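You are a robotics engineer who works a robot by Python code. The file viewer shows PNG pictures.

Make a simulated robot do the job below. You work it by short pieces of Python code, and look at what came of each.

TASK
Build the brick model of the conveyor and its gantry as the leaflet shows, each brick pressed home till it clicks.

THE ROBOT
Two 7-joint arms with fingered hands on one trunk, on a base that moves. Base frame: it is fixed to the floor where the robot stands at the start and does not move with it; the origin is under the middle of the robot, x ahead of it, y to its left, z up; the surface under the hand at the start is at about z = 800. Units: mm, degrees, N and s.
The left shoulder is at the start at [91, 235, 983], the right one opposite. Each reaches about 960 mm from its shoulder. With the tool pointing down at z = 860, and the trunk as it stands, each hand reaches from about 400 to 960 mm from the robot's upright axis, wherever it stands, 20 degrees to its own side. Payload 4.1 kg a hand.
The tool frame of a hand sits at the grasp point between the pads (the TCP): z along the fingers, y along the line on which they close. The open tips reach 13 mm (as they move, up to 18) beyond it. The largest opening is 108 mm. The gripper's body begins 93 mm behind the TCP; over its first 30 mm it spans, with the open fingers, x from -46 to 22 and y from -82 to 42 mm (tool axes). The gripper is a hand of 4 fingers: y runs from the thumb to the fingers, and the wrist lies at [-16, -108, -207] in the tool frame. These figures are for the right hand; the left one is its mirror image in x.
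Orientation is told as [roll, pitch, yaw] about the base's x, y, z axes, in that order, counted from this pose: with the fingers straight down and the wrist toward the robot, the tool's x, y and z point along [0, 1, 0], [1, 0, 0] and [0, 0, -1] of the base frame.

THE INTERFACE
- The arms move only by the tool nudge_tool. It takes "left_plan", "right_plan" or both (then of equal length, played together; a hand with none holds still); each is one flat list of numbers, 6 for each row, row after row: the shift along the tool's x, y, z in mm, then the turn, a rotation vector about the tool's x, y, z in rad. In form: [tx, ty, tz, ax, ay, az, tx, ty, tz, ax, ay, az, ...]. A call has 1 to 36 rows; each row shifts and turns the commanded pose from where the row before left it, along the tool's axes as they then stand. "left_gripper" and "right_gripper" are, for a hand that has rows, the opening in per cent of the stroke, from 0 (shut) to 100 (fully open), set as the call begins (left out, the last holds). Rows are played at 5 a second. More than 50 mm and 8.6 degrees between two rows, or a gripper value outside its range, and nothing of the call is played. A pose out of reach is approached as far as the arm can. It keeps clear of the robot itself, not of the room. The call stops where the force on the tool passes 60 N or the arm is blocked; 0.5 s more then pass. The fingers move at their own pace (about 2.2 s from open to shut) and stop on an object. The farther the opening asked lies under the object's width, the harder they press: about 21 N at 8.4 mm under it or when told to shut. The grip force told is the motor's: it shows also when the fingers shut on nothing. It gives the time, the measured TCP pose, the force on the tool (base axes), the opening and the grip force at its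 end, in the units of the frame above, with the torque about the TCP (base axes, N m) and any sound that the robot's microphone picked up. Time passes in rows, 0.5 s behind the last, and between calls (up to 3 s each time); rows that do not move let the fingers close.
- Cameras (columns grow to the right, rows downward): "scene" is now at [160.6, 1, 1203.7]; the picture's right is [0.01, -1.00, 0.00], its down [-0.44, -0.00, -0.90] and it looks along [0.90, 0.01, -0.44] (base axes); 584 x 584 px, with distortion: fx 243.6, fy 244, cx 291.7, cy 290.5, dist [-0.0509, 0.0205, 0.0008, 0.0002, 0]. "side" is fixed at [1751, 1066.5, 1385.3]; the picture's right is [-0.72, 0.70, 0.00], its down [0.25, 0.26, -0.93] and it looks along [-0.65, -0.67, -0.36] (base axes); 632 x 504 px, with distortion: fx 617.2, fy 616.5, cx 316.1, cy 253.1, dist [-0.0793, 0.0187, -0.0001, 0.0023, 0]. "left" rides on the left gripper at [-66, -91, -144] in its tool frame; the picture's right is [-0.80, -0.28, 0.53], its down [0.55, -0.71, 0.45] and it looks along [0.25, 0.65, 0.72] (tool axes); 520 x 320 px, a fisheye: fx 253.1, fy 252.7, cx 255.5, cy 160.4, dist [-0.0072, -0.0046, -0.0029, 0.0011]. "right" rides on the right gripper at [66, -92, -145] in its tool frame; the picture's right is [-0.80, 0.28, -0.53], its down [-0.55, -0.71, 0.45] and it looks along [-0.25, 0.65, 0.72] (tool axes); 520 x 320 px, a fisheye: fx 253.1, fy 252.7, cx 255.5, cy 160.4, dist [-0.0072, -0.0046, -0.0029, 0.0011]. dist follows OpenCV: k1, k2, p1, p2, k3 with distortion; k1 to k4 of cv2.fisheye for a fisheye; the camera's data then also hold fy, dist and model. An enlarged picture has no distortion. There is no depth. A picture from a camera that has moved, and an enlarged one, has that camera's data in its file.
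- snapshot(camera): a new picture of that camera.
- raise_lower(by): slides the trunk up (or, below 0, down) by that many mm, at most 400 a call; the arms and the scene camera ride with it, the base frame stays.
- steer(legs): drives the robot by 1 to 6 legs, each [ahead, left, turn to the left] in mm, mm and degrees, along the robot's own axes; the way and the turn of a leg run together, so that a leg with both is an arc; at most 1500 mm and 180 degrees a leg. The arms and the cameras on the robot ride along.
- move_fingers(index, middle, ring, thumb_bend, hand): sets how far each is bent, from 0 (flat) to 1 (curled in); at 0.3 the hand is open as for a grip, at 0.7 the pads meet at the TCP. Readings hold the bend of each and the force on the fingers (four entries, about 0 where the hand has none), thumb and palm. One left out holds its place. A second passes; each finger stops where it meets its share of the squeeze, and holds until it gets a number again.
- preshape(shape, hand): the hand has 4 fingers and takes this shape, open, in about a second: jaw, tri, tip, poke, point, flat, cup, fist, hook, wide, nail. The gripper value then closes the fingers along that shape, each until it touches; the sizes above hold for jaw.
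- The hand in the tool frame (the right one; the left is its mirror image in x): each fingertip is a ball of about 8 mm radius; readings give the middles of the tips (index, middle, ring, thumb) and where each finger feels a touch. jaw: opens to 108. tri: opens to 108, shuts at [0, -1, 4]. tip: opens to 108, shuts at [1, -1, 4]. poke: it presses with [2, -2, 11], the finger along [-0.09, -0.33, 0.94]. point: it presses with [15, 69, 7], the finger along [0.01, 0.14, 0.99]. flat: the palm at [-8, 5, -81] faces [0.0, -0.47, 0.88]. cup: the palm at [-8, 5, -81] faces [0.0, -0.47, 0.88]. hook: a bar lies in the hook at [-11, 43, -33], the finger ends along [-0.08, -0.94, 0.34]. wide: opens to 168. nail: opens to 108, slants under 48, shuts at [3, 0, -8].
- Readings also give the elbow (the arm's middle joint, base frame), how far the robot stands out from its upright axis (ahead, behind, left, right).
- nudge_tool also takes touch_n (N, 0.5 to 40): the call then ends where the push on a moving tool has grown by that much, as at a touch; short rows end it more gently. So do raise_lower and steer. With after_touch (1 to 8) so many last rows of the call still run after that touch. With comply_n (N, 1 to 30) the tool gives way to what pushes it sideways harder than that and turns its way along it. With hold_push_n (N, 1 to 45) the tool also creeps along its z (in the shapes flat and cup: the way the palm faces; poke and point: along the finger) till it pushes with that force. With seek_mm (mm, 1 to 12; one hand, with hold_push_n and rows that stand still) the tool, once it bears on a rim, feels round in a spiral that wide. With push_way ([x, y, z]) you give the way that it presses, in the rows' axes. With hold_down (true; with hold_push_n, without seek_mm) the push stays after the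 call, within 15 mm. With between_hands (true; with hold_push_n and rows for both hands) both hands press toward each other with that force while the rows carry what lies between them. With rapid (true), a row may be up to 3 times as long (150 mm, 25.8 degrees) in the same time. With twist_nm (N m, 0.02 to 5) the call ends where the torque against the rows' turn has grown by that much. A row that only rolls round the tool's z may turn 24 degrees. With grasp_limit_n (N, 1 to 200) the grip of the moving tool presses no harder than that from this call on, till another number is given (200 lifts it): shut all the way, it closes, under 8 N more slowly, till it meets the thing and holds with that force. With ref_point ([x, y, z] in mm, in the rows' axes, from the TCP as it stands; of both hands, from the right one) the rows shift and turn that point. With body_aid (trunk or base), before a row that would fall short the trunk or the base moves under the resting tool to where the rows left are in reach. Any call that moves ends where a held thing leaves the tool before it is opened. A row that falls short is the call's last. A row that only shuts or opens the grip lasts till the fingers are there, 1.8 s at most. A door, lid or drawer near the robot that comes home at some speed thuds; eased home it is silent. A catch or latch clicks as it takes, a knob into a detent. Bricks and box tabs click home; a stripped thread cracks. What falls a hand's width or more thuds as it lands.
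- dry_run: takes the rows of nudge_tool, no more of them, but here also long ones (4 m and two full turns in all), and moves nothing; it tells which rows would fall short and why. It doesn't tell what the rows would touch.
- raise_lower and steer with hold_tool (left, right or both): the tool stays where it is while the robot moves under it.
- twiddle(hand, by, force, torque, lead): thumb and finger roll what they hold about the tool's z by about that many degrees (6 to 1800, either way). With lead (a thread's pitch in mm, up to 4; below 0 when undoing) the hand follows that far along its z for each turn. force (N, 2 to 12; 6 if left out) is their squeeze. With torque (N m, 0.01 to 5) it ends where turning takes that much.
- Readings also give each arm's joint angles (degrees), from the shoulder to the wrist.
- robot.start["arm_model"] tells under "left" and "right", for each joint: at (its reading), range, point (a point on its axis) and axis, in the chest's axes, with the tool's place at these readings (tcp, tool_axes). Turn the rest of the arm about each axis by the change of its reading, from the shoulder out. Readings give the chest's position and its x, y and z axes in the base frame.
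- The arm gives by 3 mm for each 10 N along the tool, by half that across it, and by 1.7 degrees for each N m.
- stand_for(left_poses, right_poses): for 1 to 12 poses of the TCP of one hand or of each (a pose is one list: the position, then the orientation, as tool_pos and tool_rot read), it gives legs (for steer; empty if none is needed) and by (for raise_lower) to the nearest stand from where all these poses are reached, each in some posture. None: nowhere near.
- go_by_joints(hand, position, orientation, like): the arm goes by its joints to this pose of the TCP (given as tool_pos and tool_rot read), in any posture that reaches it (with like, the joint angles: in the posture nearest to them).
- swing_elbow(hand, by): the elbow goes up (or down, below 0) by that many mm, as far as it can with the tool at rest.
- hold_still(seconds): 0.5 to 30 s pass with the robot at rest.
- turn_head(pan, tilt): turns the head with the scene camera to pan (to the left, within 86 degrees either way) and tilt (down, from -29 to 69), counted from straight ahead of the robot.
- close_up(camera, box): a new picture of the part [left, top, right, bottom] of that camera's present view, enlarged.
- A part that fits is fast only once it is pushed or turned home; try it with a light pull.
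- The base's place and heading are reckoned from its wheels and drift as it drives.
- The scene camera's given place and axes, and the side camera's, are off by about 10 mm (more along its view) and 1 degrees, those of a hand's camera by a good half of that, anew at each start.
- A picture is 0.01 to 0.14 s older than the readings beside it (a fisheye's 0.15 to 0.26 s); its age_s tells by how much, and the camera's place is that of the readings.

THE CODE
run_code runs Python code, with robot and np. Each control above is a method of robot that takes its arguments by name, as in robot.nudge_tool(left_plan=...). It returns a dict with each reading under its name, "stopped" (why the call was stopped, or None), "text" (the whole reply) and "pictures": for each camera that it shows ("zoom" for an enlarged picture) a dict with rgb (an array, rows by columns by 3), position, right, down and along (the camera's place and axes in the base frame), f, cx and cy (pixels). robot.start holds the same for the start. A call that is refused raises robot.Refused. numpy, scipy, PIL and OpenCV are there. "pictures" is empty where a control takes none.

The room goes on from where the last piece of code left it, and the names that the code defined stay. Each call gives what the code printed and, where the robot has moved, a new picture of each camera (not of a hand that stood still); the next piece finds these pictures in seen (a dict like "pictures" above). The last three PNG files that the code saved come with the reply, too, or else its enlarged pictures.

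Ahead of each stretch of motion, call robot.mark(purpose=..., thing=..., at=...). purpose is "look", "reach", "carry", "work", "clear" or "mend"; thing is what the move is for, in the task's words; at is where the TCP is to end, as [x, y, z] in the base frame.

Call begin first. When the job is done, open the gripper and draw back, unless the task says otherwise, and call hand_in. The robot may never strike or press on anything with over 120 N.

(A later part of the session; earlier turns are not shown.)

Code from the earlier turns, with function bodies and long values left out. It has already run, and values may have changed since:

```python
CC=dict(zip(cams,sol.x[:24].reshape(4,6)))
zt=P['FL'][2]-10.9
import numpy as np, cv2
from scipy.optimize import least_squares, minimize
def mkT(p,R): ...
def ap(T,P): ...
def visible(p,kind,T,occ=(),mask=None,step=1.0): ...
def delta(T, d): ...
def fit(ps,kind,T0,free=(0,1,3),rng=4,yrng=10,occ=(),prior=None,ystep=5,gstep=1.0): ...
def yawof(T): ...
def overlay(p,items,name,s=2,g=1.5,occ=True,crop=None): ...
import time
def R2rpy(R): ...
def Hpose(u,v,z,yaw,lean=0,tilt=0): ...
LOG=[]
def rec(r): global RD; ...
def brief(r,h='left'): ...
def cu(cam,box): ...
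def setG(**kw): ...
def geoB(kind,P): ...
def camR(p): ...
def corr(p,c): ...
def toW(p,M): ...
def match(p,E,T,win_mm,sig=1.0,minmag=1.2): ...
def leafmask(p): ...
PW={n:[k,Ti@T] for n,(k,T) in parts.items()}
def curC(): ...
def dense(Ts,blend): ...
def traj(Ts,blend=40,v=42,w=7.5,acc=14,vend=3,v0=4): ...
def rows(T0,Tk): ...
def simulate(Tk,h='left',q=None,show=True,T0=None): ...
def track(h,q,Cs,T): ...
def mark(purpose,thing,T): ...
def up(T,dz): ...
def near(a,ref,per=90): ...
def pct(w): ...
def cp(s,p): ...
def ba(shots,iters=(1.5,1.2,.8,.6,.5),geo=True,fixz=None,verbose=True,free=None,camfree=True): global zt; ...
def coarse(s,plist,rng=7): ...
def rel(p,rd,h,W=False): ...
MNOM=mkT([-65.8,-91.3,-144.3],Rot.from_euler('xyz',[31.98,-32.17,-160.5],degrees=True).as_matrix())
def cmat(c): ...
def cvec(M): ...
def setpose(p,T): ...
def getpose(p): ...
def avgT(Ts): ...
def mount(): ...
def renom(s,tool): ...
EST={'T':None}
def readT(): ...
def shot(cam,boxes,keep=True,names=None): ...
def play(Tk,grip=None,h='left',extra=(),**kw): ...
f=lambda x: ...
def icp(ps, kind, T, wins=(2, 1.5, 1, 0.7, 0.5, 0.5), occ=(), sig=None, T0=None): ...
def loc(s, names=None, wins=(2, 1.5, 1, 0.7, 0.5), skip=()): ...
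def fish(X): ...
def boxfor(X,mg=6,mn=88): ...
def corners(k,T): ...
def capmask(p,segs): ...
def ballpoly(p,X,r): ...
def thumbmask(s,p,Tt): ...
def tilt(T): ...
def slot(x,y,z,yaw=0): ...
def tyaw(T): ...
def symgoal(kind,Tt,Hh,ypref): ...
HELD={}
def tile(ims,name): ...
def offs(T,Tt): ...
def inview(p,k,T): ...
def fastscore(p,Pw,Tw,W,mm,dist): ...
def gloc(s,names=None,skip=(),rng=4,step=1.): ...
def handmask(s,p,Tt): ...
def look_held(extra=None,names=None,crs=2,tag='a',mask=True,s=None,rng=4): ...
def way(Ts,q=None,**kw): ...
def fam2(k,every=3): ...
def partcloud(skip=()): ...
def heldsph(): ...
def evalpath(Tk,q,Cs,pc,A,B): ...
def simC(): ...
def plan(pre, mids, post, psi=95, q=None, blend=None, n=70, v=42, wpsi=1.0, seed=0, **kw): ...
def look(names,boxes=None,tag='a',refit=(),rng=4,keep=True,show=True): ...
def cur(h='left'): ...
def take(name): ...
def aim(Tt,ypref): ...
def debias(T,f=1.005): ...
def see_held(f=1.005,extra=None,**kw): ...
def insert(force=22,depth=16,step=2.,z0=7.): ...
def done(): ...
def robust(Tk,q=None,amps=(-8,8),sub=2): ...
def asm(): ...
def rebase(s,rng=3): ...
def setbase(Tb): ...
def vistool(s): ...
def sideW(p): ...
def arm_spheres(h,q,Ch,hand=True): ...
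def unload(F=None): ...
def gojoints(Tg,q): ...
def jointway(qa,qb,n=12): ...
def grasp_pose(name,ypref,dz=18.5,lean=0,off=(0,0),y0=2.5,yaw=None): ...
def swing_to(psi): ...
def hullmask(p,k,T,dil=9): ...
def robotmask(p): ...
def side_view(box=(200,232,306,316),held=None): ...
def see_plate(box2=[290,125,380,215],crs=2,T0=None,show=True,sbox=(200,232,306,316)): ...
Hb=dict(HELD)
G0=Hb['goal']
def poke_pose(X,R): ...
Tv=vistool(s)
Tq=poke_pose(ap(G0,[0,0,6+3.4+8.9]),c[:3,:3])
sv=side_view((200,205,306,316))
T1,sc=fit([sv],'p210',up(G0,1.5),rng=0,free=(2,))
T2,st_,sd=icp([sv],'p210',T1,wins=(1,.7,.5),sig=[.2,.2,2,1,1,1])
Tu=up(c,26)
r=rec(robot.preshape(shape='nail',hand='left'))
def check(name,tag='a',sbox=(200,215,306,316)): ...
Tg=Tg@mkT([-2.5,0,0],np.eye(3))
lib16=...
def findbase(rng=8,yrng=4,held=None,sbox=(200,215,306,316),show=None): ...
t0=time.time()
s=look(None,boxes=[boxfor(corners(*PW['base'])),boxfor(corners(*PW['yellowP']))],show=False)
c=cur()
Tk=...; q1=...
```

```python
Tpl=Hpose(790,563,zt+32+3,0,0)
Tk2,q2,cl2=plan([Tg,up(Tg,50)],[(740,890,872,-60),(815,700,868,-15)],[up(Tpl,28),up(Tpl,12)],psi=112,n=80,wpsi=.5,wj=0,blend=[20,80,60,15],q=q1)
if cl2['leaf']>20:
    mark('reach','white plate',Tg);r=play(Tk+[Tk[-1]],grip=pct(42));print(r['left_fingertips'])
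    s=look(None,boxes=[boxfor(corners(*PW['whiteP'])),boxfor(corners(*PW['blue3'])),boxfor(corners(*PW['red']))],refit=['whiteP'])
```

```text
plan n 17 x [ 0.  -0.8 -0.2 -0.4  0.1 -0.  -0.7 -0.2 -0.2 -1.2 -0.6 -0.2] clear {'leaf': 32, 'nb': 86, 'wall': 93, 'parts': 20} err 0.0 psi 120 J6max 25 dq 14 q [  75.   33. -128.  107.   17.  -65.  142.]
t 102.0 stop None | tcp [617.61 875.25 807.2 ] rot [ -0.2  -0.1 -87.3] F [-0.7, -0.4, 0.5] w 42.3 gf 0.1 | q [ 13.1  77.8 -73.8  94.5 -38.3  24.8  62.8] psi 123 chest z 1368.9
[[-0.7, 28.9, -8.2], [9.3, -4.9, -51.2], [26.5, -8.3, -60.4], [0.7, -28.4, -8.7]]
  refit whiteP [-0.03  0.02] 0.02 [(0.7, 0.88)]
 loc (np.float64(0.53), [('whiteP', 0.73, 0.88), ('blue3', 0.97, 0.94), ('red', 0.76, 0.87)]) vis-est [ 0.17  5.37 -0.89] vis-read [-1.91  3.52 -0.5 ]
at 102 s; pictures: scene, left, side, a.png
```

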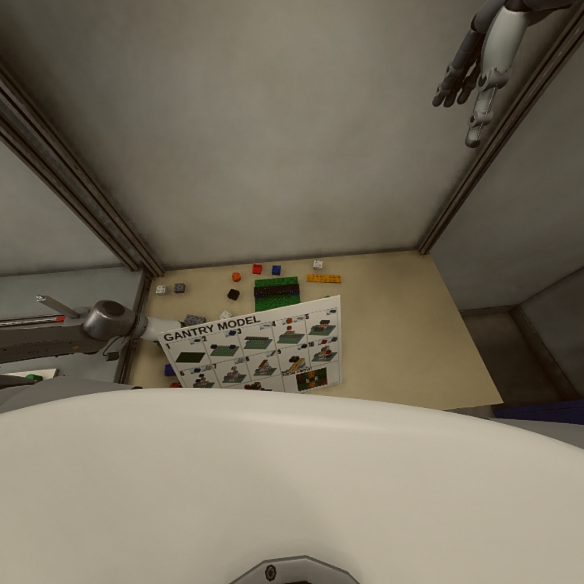

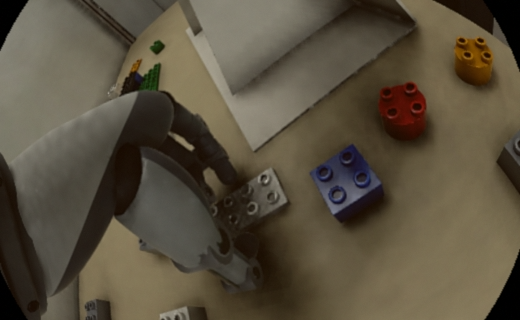

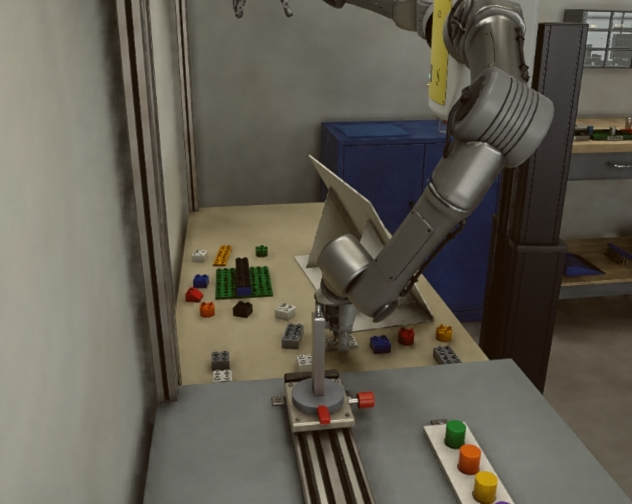

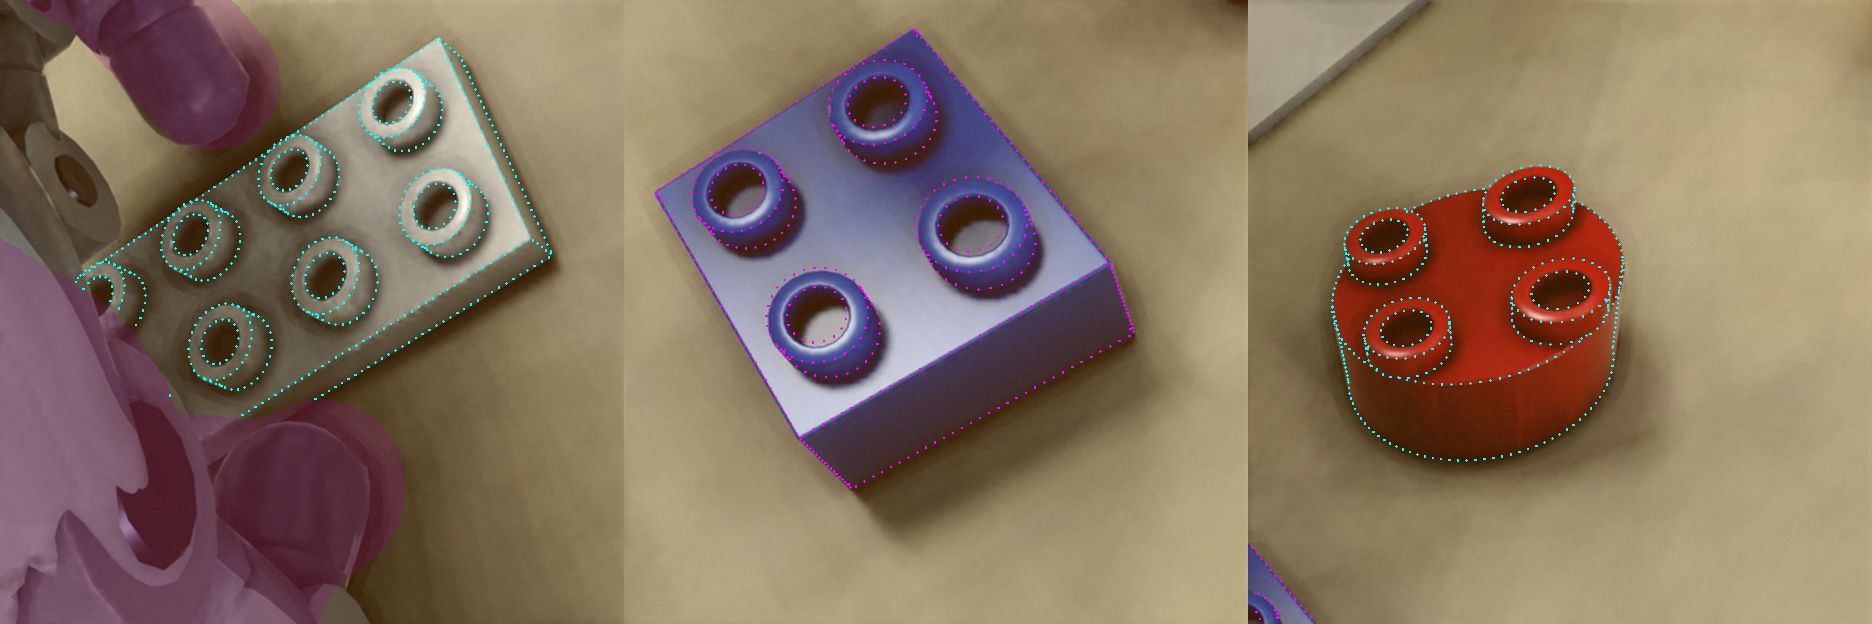

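```python
Cam=cur()@mount();Mn=mount();Mn[0,3]-=3.4;CC['left']=cvec(np.linalg.inv(MNOM)@Mn);EST['T']=Cam@np.linalg.inv(mount());VOFF=np.array([1.9,3.1,-1.1]);print(cur()[:3,3]-readT()[:3,3],mount()[:3,3])
Tg=grasp_pose('whiteP',-88,dz=2.5,y0=0.0);print(Tg[:3,3]-cur()[:3,3]);assert abs(tyaw(Tg)-tyaw(cur()))<5
r=play([up(avgT([Tg,cur()]),1.5),up(Tg,1.5)])
r=play([cur()]*3,hold_push_n=3);print(r['left_finger forces'],r.get('left_touch'))
r=play([cur()]*3,grip=0,grasp_limit_n=6,hold_push_n=3);print(r['left_finger forces'],r['left_fingertips'],r.get('left_touch'))
take('whiteP');HELD['label']='white plate';T=see_held(f=1.0,extra=[boxfor(corners(*PW['blue3'])),boxfor(corners(*PW['red']))]);print(T[:3,3],tilt(T),yawof(T),cur()[:3,3])
Tp=aim(slot(0,0,32),0);c=cur()
Tk,q2,cl2=plan([c,up(c,50)],[(740,890,872,-60),(815,700,868,-15)],[up(Tp,28),up(Tp,12)],psi=115,n=80,wpsi=.5,wj=0,blend=[20,80,60,15],v=38,v0=3,acc=9);robust(Tk)
```

```text
[ 1.49  3.68 -0.51] [ -71.14  -91.42 -142.35]
 grasp whiteP yaw -87.0 width across 32 [617.95 874.55 803.59]
[-1.15 -4.38 -3.11]
t 102.6 stop None | tcp [614.78 870.93 805.3 ] rot [  0.3   0.3 -87.3] F [-0.4, -0.2, 0.1] w 42.3 gf 0.0 | q [ 13.4  77.5 -74.6  95.3 -39.4  23.2  63.7] psi 123 chest z 1368.9
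t 103.4 stop None | tcp [614.57 870.54 802.2 ] rot [  0.3   0.2 -87.3] F [1.1, -0.7, -0.8] w 42.3 gf 0.0 | q [ 13.2  77.1 -74.5  94.8 -39.2  23.3  63.3] psi 123 chest z 1368.9
[0.1, 0.0, 0.1, 0.0, 0.0, 0.1] None
t 105.4 stop None | tcp [616.09 870.64 802.4 ] rot [  0.3   0.1 -87.3] F [-0.1, -1.0, 2.9] w 25.0 gf 4.9 | q [ 13.2  77.1 -74.4  94.7 -39.1  23.4  63.2] psi 123 chest z 1368.9
[5.3, 0.0, 0.1, 0.0, 4.1, 0.0] [[-2.1, 19.8, -7.8], [8.8, -2.5, -60.0], [27.8, -6.2, -66.8], [0.8, -20.4, -8.9]] [[-1.1, 16.6, -3.1], None, None, [3.3, -15.2, -1.9]]
 loc (np.float64(0.53), [('blue3', 1.03, 0.96), ('red', 0.82, 0.91)]) vis-est [ 0.22 -0.33  0.69] vis-read [ 2.12  2.77 -0.41]
 held [(0.61, 0.69)] sd [0.18 0.23 0.31 0.33 0.32 0.18] in tool [-0.04  0.24  0.56] slip [ 0.33  1.05 -0.34] [ 0.74 -0.45 -0.98]
[618.19 873.17 801.43] [0.36 0.66] -177.87096327794552 [618.22 873.41 801.99]
plan n 19 x [ 0.5  0.1 -0.2 -0.2  0.2  0.5  0.4  0.   0.3 -0.8 -0.4  0.2] clear {'leaf': 35, 'nb': 84, 'wall': 70, 'parts': 18} err 0.0 psi 127 J6max 24 dq 13 q [  80.   29. -134.  106.   21.  -63.  147.]
 robust (leaf,nb,wall,psi,J6) [(28, 86, 70, 113, -68), (39, 78, 70, 132, -60)]
at 105 s; pictures: scene, left, side, a.png
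```

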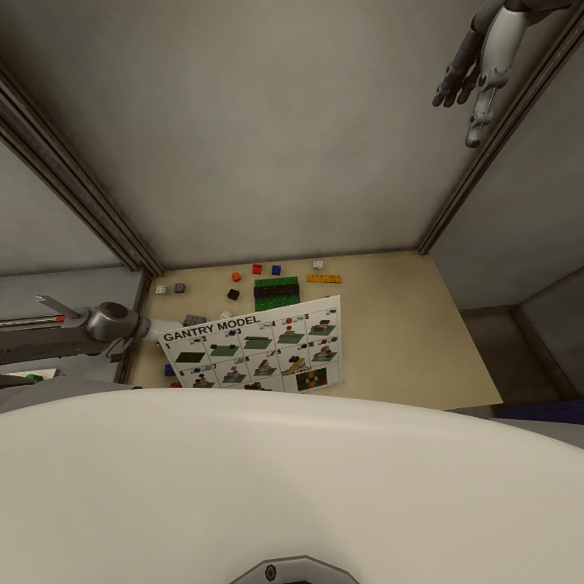

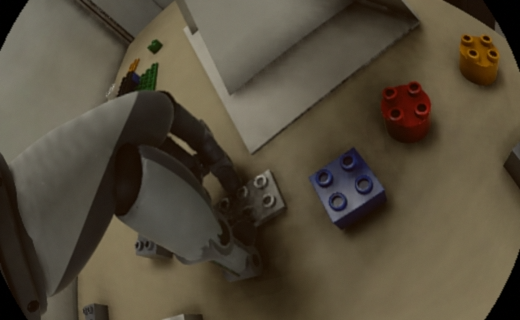

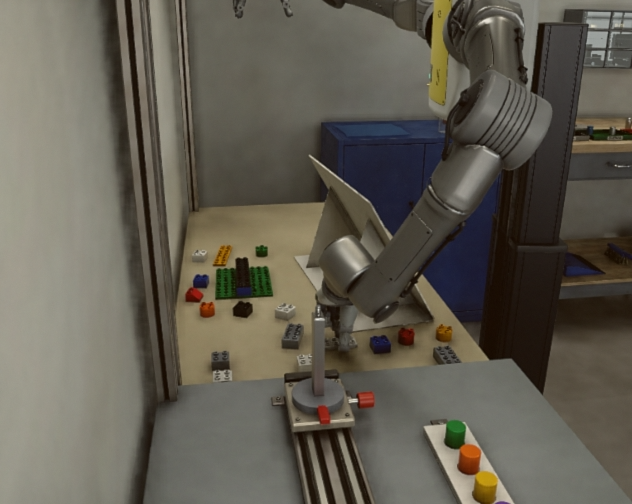

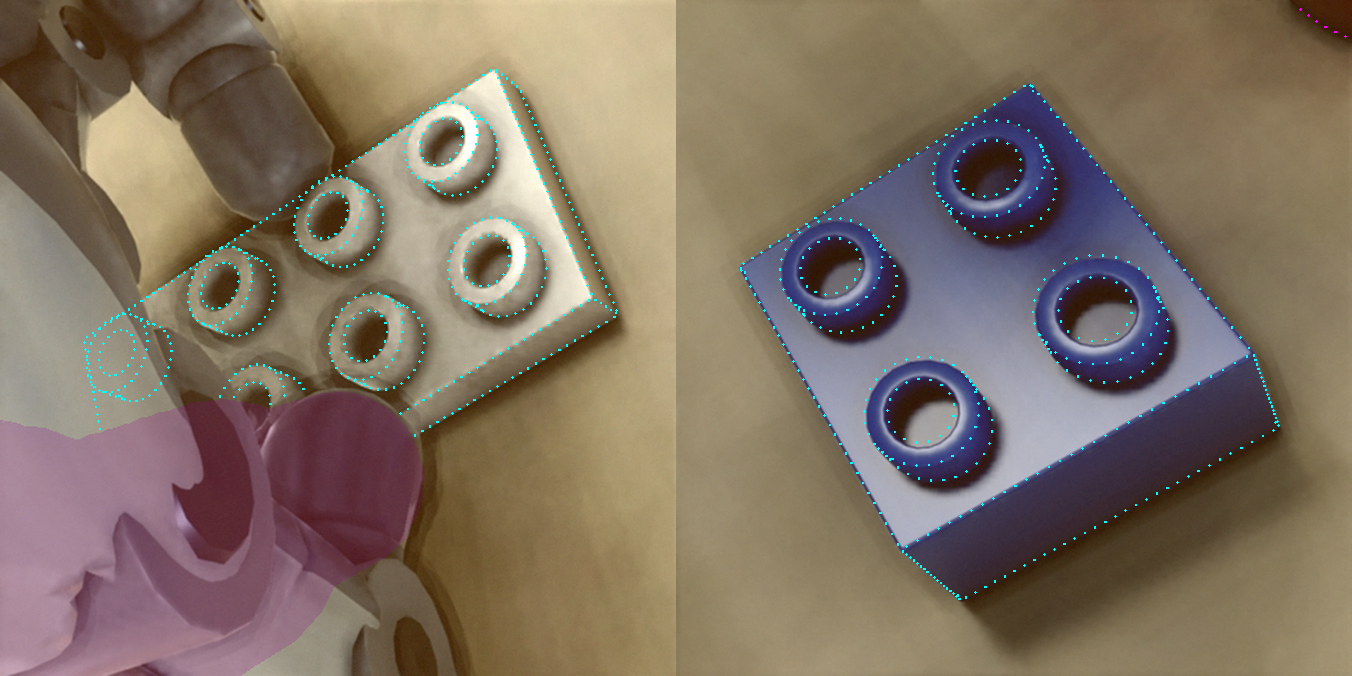

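```python
c=cur();print([np.round(T[:3,3]-c[:3,3],1).tolist() for T in Tk[:4]])
EST['T']=up(c,-1);mark('carry','white plate',Tp)
r=play([up(c,1.5)]+Tk+[Tk[-1]]);print(r['left_finger forces'],r.get('left_touch'))
if r['stopped'] is None:
    T=see_plate(box2=[215,165,305,255],sbox=(195,215,301,316))
```

```text
[[0.0, 0.0, 7.4], [0.0, 0.0, 23.5], [6.1, 0.8, 46.9], [34.2, 4.8, 54.5]]
t 110.5 stop None | tcp [787.07 561.82 846.9 ] rot [0.7 0.8 0.6] F [0.9, -0.4, -0.1] w 24.0 gf 6.5 | q [  70.5   34.7 -121.5  106.6   18.1  -68.3  135.6] psi 113 chest z 1368.3
[4.8, 0.0, 0.0, 0.0, 4.8, 0.1] [[2.7, 16.5, -0.3], None, None, [5.2, -14.7, -1.0]]
 loc (np.float64(0.43), [('base', 0.5, 0.72), ('blackP', 0.93, 0.69), ('base', 0.35, 0.75), ('blue4', 0.33, 0.67), ('blackP', 0.41, 0.71), ('base', 0.69, 0.82), ('blackP', 0.89, 0.75)])
 side (np.float64(0.43), [('base', 0.37, 0.81), ('blue2', 0.8, 0.8), ('blackP', 0.5, 0.66)])
0.52 [(0.55, 0.85), (0.64, 0.94), (0.47, 0.62)] ('offset', array([-1.14, -0.99, 10.28]), 'rot', array([-1.34,  7.39, -1.47])) vis-read [ 1.04  2.31 -1.8 ]
at 111 s; pictures: scene, left, side, a.png
```

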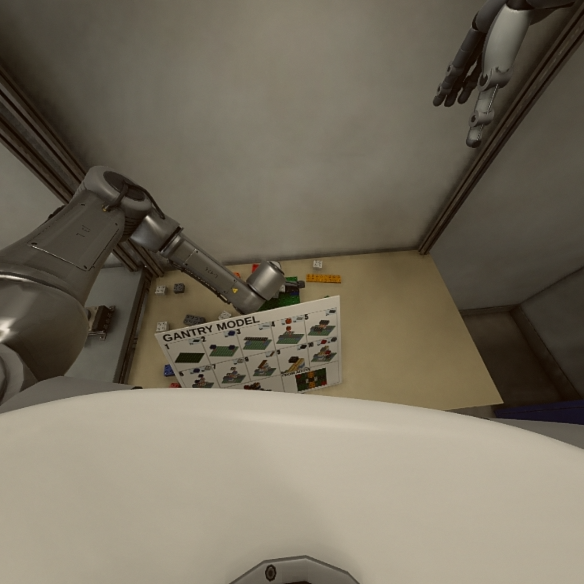

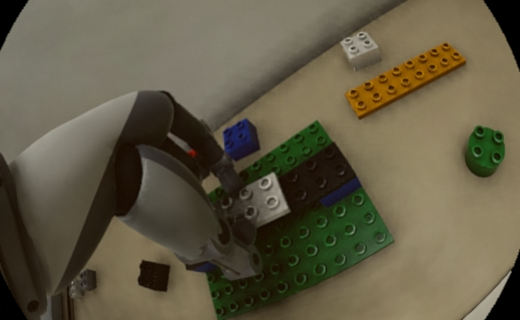

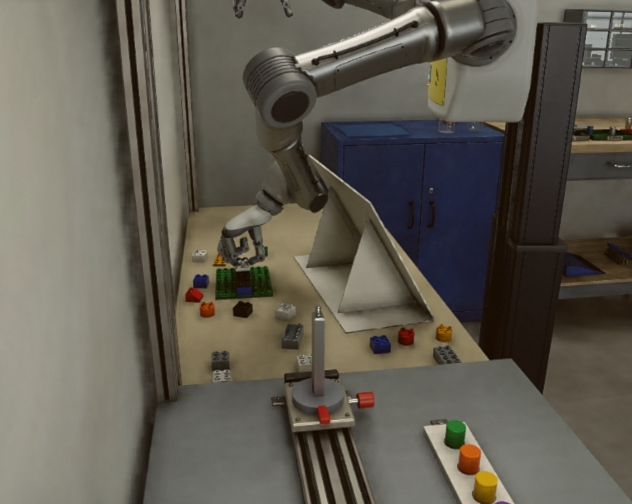

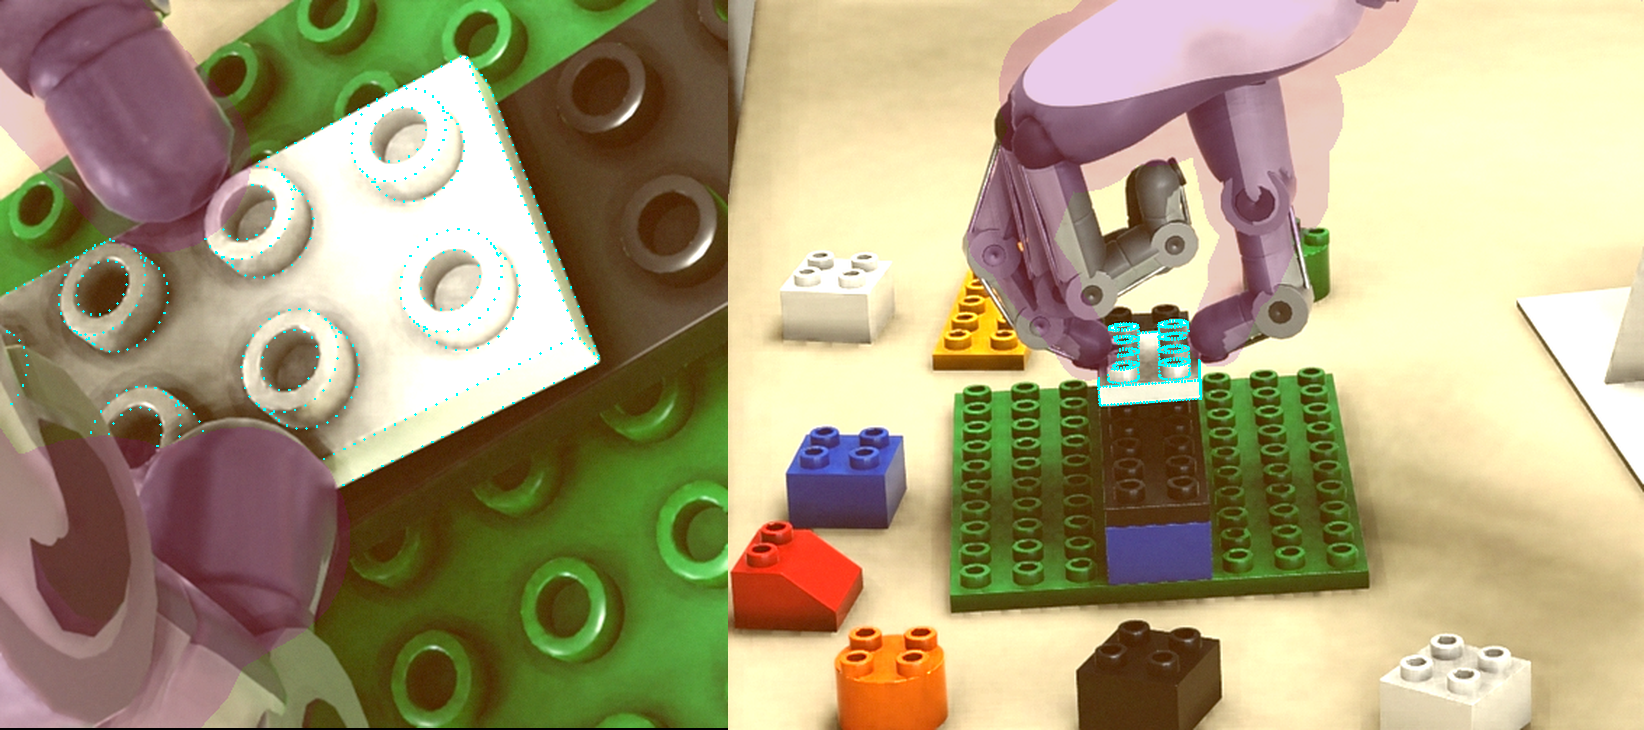

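```python
Tg=HELD['goal']@np.linalg.inv(HELD['H']);print(R2rpy(Tg[:3,:3]))
Tk=traj([cur(),up(Tg,8)],v=6,w=3,acc=3,vend=2,v0=2)+[up(Tg,z) for z in(6.5,5,3.5,2,.5,-1,-2.5)];Q,w=simulate(Tk);assert w['leaf'][0]>15
mark('work','white plate',Tg);r=play(Tk,touch_n=4);print(r['left_finger forces'],r.get('left_touch'))
T=see_plate(box2=[215,165,305,255],sbox=(195,215,301,316),T0=up(HELD['goal'],3.5))
```

```text
[-6.66 -0.33  2.  ]
sim n 11 err 0.0 worst {'leaf': (34, 0), 'nb': (179, 3), 'wall': (108, 0)} q [  66.   37. -120.  105.    9.  -64.  141.] psi [112, 111, 111, 111, 111, 111, 111] maxdq 3.0
t 112.9 stop stopped in row 9 (left hand): the force on the tool changed by as much as was asked; the commanded pose now lies on the row's line, as far along as the tool got | tcp [787.02 560.32 839.  ] rot [-6.9 -0.1  2.4] F [-0.1, 0.4, -0.2] w 24.0 gf 5.8 | q [  66.1   37.3 -119.8  105.3    9.5  -64.7  141.4] psi 110 chest z 1370.4
   > stopped in row 9 (left hand): the force on the tool changed by as much as was asked; the commanded pose now lies on the row's line, as far along as the tool got
[14.0, 0.0, 0.0, 0.0, 4.8, 0.0] [[0.4, 17.4, -0.6], None, None, [4.9, -14.8, -0.9]]
 loc (np.float64(0.42), [('base', 0.56, 0.7), ('blackP', 0.48, 0.79), ('base', 0.34, 0.71), ('blue4', 0.3, 0.69), ('blackP', 0.41, 0.72), ('base', 0.7, 0.82), ('blackP', 0.7, 0.82)])
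 side (np.float64(0.42), [('base', 0.37, 0.8), ('blue2', 0.66, 0.75), ('blackP', 0.49, 0.64)])
0.53 [(0.54, 0.85), (0.6, 0.94), (0.49, 0.69)] ('offset', array([0.14, 0.05, 3.32]), 'rot', array([-0.29,  0.18, -0.07])) vis-read [ 2.    2.34 -1.25]
at 113 s; pictures: scene, left, side, a.png
```

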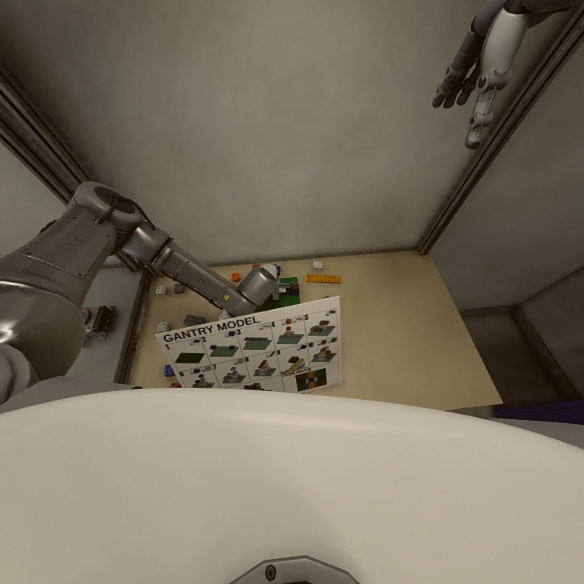

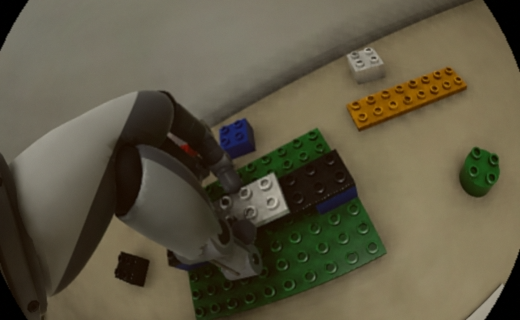

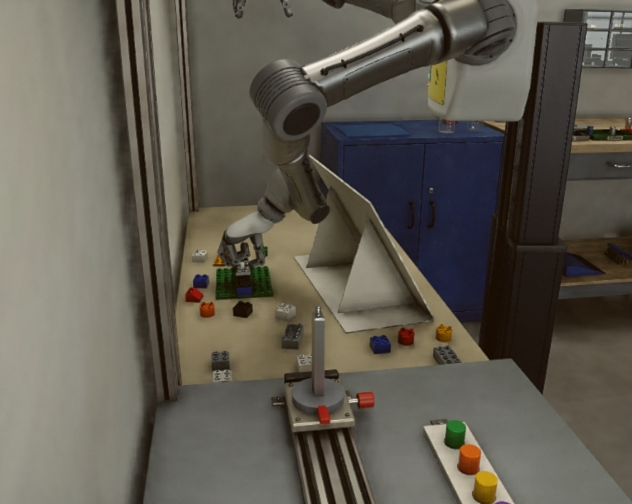

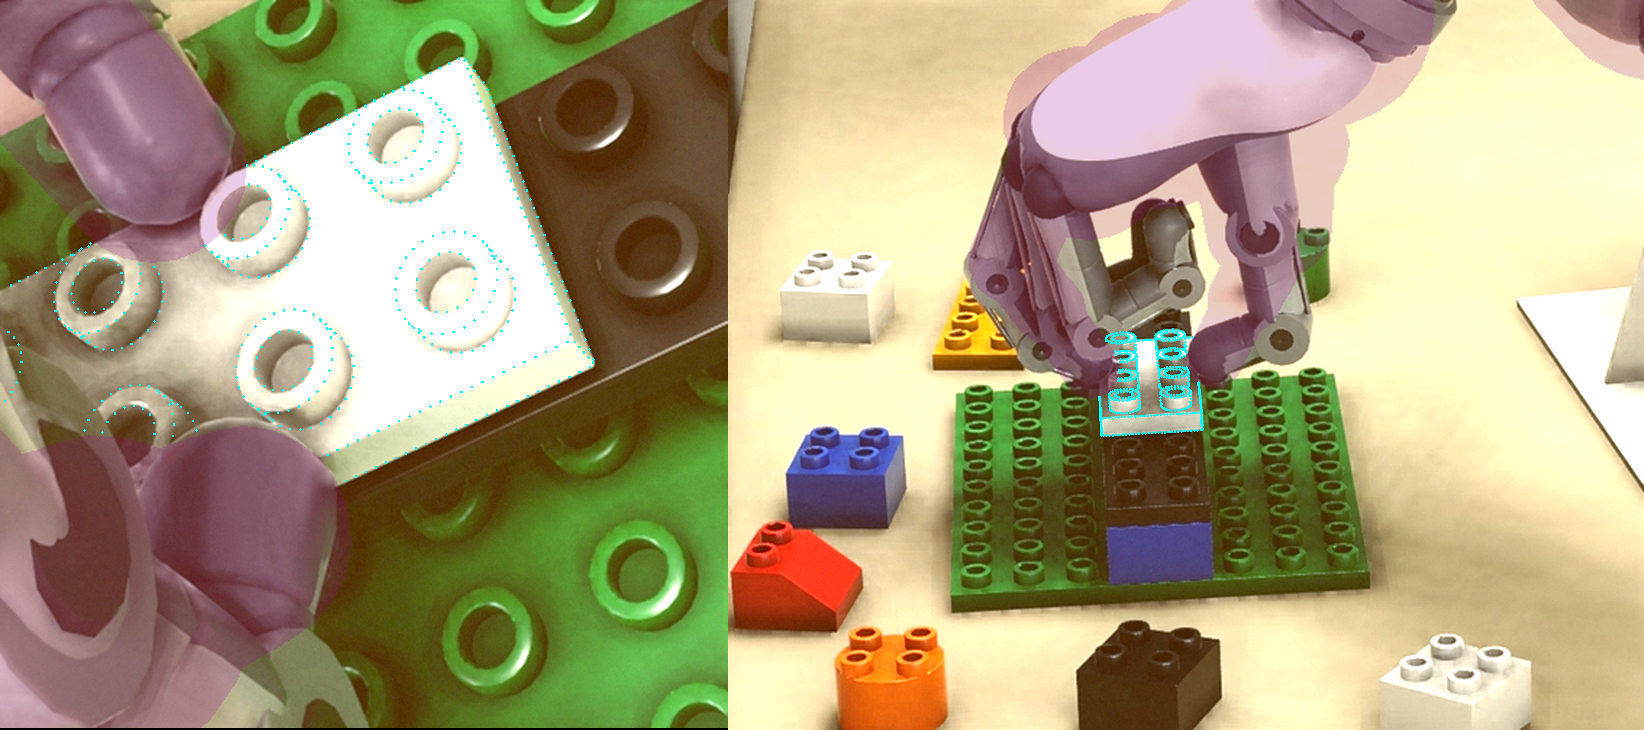

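```python
c=cur();Hb=dict(HELD);G0=Hb['goal'];PW['whiteP']=['p24',T.copy()];HELD.clear()
top=ap(G0,[0,0,6+3.4+4.4]);Tq=Hpose(top[0],top[1],top[2]+11.5,tyaw(c),-2);print(Tq[:3,3])
Tk=traj([c,up(c,14),up(Tq,12)],blend=6,v=14,acc=6);Q,w=simulate(Tk);assert w['leaf'][0]>15
mark('work','white plate',Tq)
r=play([c]+Tk,grip=pct(43),grasp_limit_n=200)
r=rec(robot.preshape(shape='tri',hand='left'))
r=play([cur(),up(Tq,9),up(Tq,7)],grip=0);print(r['left_fingertips'],r['left_finger forces'])
findbase(rng=2,yrng=1)
```

```text
[789.74 563.1  858.39]
sim n 4 err 0.0 worst {'leaf': (21, 3), 'nb': (175, 2), 'wall': (107, 3)} q [  71.   37. -120.  110.   17.  -70.  138.] psi [110, 111, 111, 111, 111] maxdq 3.0
t 115.0 stop None | tcp [788.09 560.71 872.8 ] rot [-1.8 -0.4  2. ] F [0.8, -0.9, 1.0] w 43.4 gf 0.0 | q [  71.3   37.1 -120.1  110.4   16.7  -70.1  137.5] psi 111 chest z 1368.9
t 121.8 stop None | tcp [787.7 559.7 868.4] rot [-1.8 -0.2  2.1] F [-1.0, 0.6, -0.4] w 26.8 gf 0.0 | q [  70.7   36.7 -120.1  109.5   16.4  -69.8  137.4] psi 111 chest z 1368.9
[[-9.8, 58.6, 4.2], [10.1, 3.8, 3.9], [27.5, -6.9, -59.8], [-1.3, -8.1, 3.3]] [0.0, 0.0, 0.0, 0.0, 0.1, 0.0]
 base shift [ 3.54  0.86 -0.05] score 0.43
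at 122 s; pictures: scene, left, side, 226_zoom.png
```

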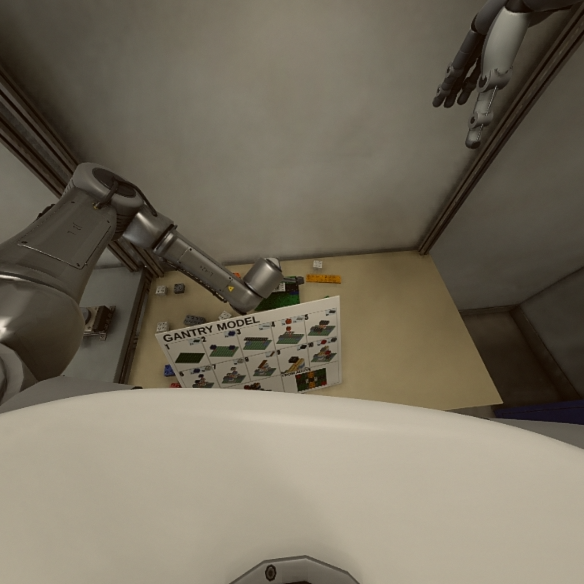

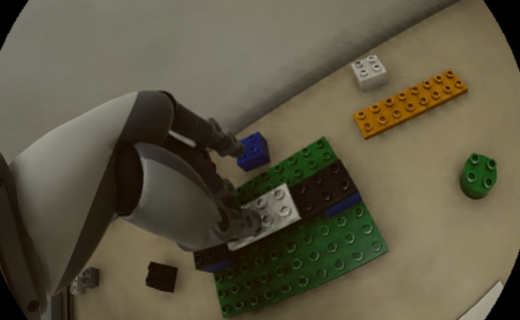

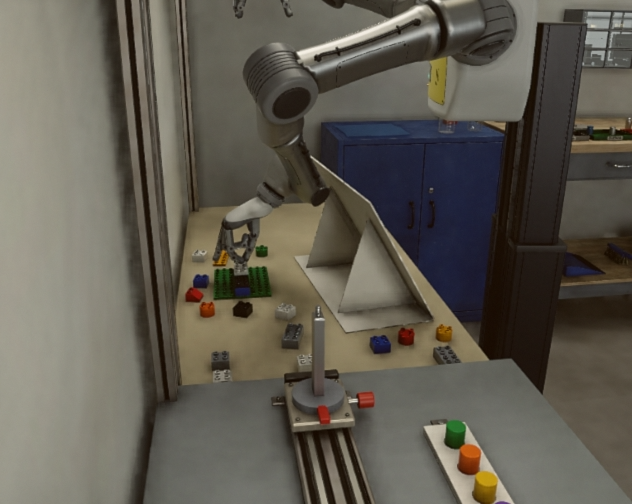

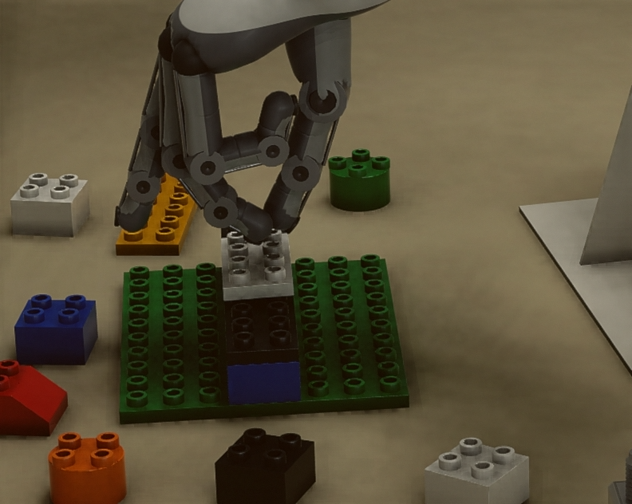

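```python
print('\n'.join(l for l in RD['text'].split('\n') if l.startswith('left')));print([ (l['clock'],l['left_fingertips'],l['left_bend'],l['left_finger forces']) for l in LOG[-3:]])
HELD.update(Hb);HELD['goal']=G0=symgoal('p24',slot(0,0,32),Hb['H'],0);PW.pop('whiteP');HELD['H']=np.linalg.inv(cur())@up(G0,3.4)
T=see_plate(box2=[225,170,315,260],sbox=(195,215,301,316),T0=up(G0,3.4))
```

```text
left_tool_pos: [966.3, 3.3, 868.4]
left_tool_rot: [-1.8, -0.2, -33.1]
left_wrist_force: [-1.0, 0.6, -0.4]
left_ft_torque: [0.01, 0.01, -0.02]
left_grip_width: 26.8
left_finger_force: 0.0
left_shape: tri
left_bend: [0.31, 0.71, 0.95, 0.71]
left_finger forces: [0.0, 0.0, 0.0, 0.0, 0.1, 0.0]
left_fingertips: [[-9.8, 58.6, 4.2], [10.1, 3.8, 3.9], [27.5, -6.9, -59.8], [-1.3, -8.1, 3.3]]
left_joint angles: [70.7, 36.7, -120.1, 109.5, 16.4, -69.8, 137.4]
left_elbow: [1069.1, 280.2, 1283.2]
left joints allow a turn about the tool's z of: [360.0, -80.0]
[(115.0, [[0.0, 30.5, -7.9], [8.8, -3.9, -50.8], [27.5, -6.9, -59.8], [0.9, -29.7, -9.0]], [0.6, 0.93, 0.95, 0.3], [0.0, 0.0, 0.0, 0.1, 0.1, 0.1]), (115.9, [[-7.8, 58.0, 4.9], [9.8, 57.8, 4.2], [27.5, -6.9, -59.8], [6.4, -60.6, 2.1]], [0.31, 0.33, 0.95, 0.32], [0.0, 0.0, 0.0, 0.0, 0.1, 0.1]), (121.8, [[-9.8, 58.6, 4.2], [10.1, 3.8, 3.9], [27.5, -6.9, -59.8], [-1.3, -8.1, 3.3]], [0.31, 0.71, 0.95, 0.71], [0.0, 0.0, 0.0, 0.0, 0.1, 0.0])]
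 loc (np.float64(0.44), [('base', 0.55, 0.86), ('blue2', 0.28, 0.81), ('blackP', 0.58, 0.77), ('base', 0.34, 0.79), ('blue2', 0.59, 0.67), ('blue4', 0.33, 0.66), ('blackP', 0.37, 0.68), ('base', 0.57, 0.84), ('blackP', 0.44, 0.78)])
 side (np.float64(0.45), [('base', 0.37, 0.81), ('blue2', 0.58, 0.79), ('blackP', 0.48, 0.71)])
0.52 [(0.42, 0.91), (0.48, 0.89), (0.45, 0.66)] ('offset', array([0.2 , 0.04, 3.77]), 'rot', array([-0.97,  0.9 , -0.14])) vis-read [ 1.69  3.2  -2.68]
at 126 s; pictures: a.png
```

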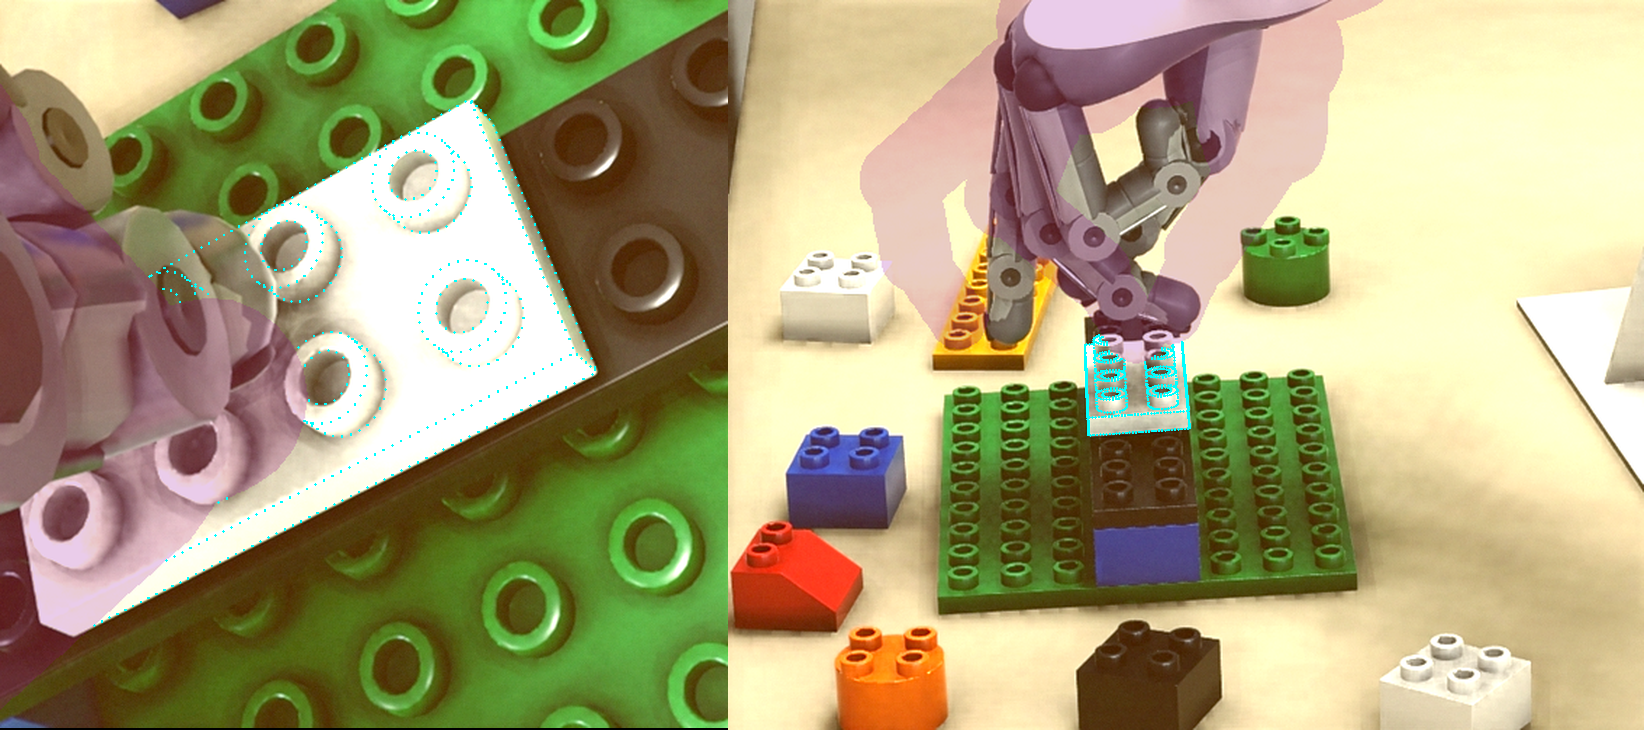

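```python
r=rec(robot.preshape(shape='poke',hand='left'));brief(r);print(r['left_fingertips'],r['left_bend'])
r=rec(robot.hold_still(seconds=0.5));print(r['clock'],r['left_fingertips'],r['left_bend'])
T=see_plate(box2=[225,170,315,260],sbox=(195,215,301,316),T0=up(G0,3.4))
```

```text
t 129.8 stop None | tcp [787.59 559.87 868.5 ] rot [-1.8 -0.2  2.1] F [-0.3, 0.2, 0.6] w 0.0 gf 0.0 | q [  70.7   36.8 -120.1  109.6   16.4  -69.9  137.4] psi 111 chest z 1368.9
[[-1.3, 4.8, 4.4], [10.5, -2.7, -46.4], [27.3, -7.7, -52.9], [-7.4, -0.3, -41.8]] [0.7, 0.91, 0.92, 1.0]
130.3 [[-2.9, -1.4, 2.9], [9.4, -4.5, -50.5], [26.5, -8.3, -59.2], [-6.5, -3.6, -43.8]] [0.71, 0.93, 0.95, 1.0]
 loc (np.float64(0.43), [('base', 0.53, 0.81), ('blackP', 0.41, 0.64), ('base', 0.37, 0.78), ('blue4', 0.33, 0.66), ('blackP', 0.36, 0.63), ('base', 0.56, 0.88), ('blackP', 0.47, 0.72)])
 side (np.float64(0.45), [('base', 0.36, 0.81), ('blue2', 0.62, 0.78), ('blackP', 0.53, 0.74)])
0.46 [(0.47, 0.76), (0.52, 0.77), (0.45, 0.67)] ('offset', array([0.19, 0.03, 3.78]), 'rot', array([-1.08,  1.  , -0.1 ])) vis-read [ 1.7   3.21 -2.67]
at 130 s; pictures: scene, left, side, a.png
```

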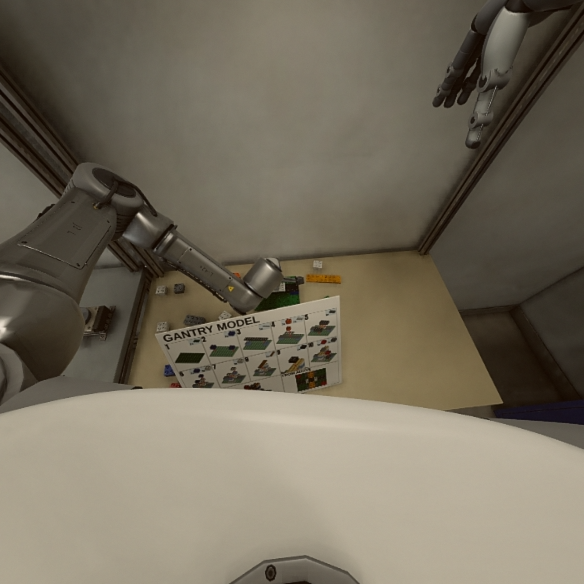

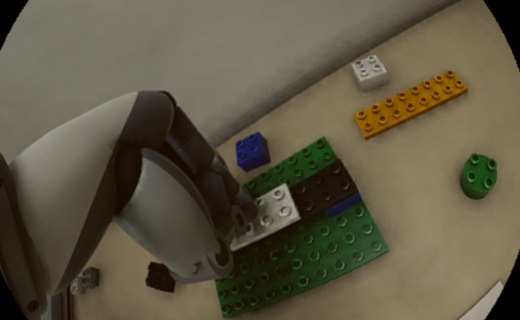

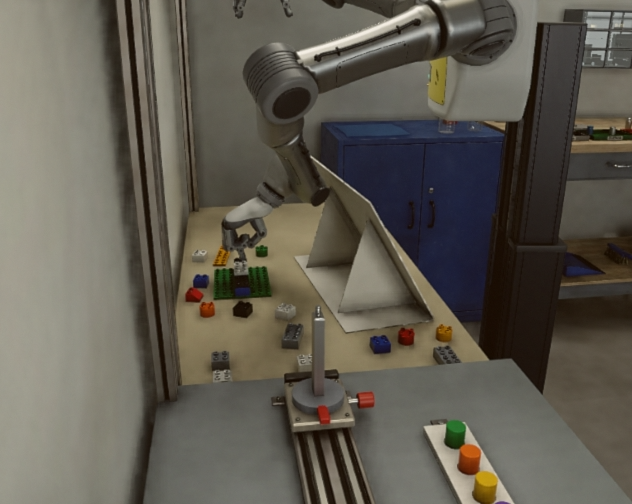

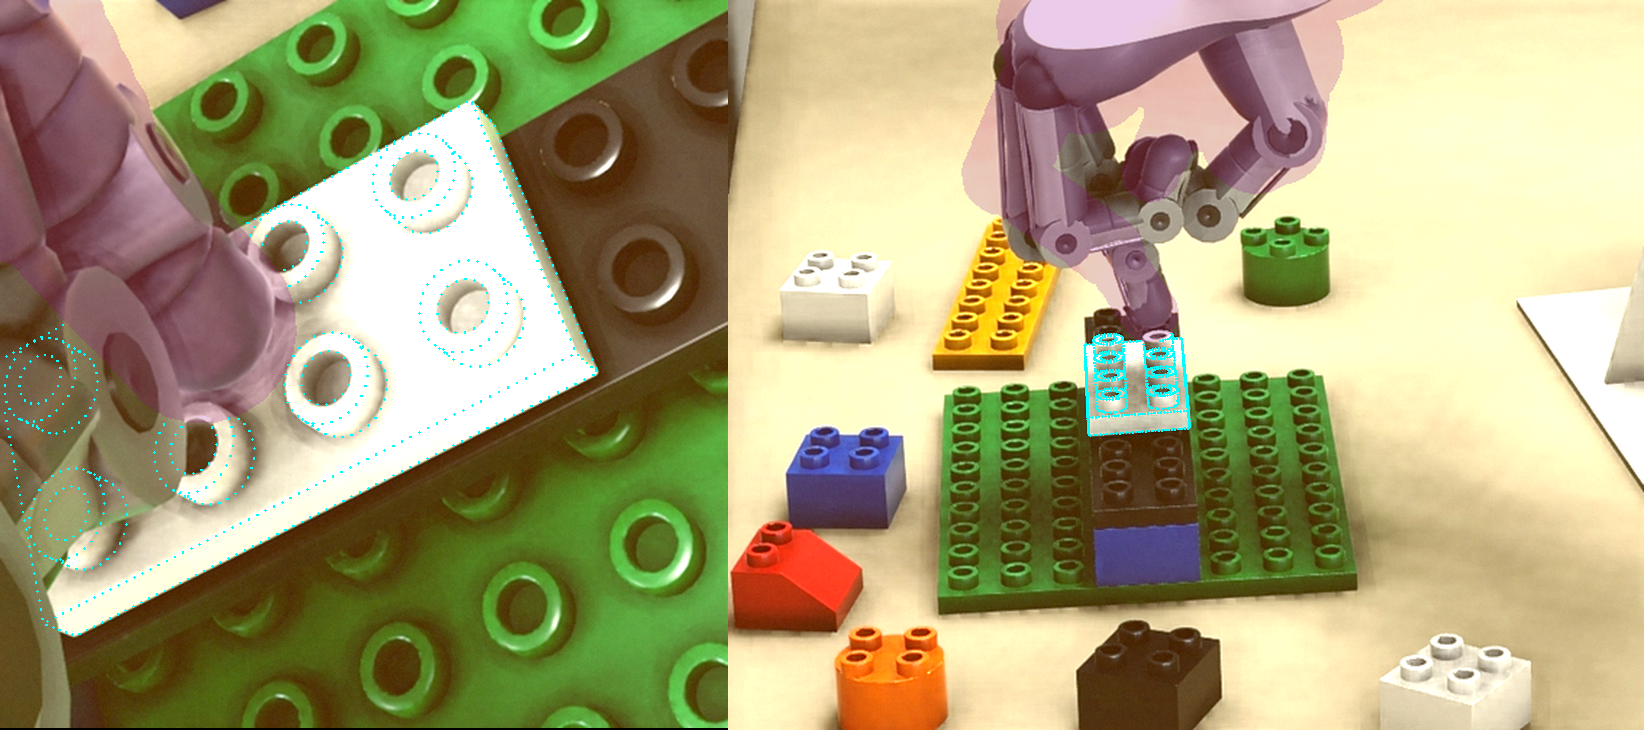

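```python
def poke(X,depth=22,rise=14,R=None):
    # X: point on the part's top between four studs
    c=cur();R=c[:3,:3] if R is None else R;Tq=mkT(np.array(X)+[0,0,8.9]-R@np.array([-2,-2.5,3.]),R)
    Tk=traj([c,up(Tq,5)],v=14,acc=6,vend=3)+[up(Tq,-z) for z in list(np.arange(-1.5,depth-1,4))+[depth,depth]]+[up(Tq,z) for z in(-depth*.7,-depth*.35,0,rise*.6,rise)]
    Q,w=simulate([T for T in Tk if T[2,3]>Tq[2,3]-8]);assert w['leaf'][0]>12
    return play(Tk+[Tk[-1]])
r=poke(ap(G0,[0,0,6+3.6]),rise=18)
done();findbase(rng=3,yrng=1);check('whiteP')
```

```text
sim n 9 err 0.0 worst {'leaf': (25, 8), 'nb': (175, 8), 'wall': (101, 1)} q [  72.   38. -120.  110.   17.  -69.  137.] psi [112, 112, 112, 112, 112, 112, 112, 112, 112, 112] maxdq 2.0
t 133.9 stop None | tcp [795.19 563.15 873.2 ] rot [-1.7 -0.2  2.1] F [-0.5, 0.5, 0.9] w 0.0 gf 0.2 | q [  70.9   37.6 -119.4  109.3   16.9  -69.   136.3] psi 111 chest z 1372.4
   > heard: click
 base shift [ 0.3   0.02 -0.05] score 0.46
 side (np.float64(0.45), [('base', 0.38, 0.81), ('blue2', 0.6, 0.8), ('blue4', 0.07, 0.84), ('blackP', 0.48, 0.72), ('whiteP', 0.47, 0.74)])
whiteP 0.42 [(0.28, 0.75), (0.54, 0.88), (0.45, 0.74)] ('offset', array([ 0.14, -0.03, -0.03]), 'rot', array([0.56, 0.05, 0.01]))
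at 134 s; pictures: scene, left, side, a.png
```

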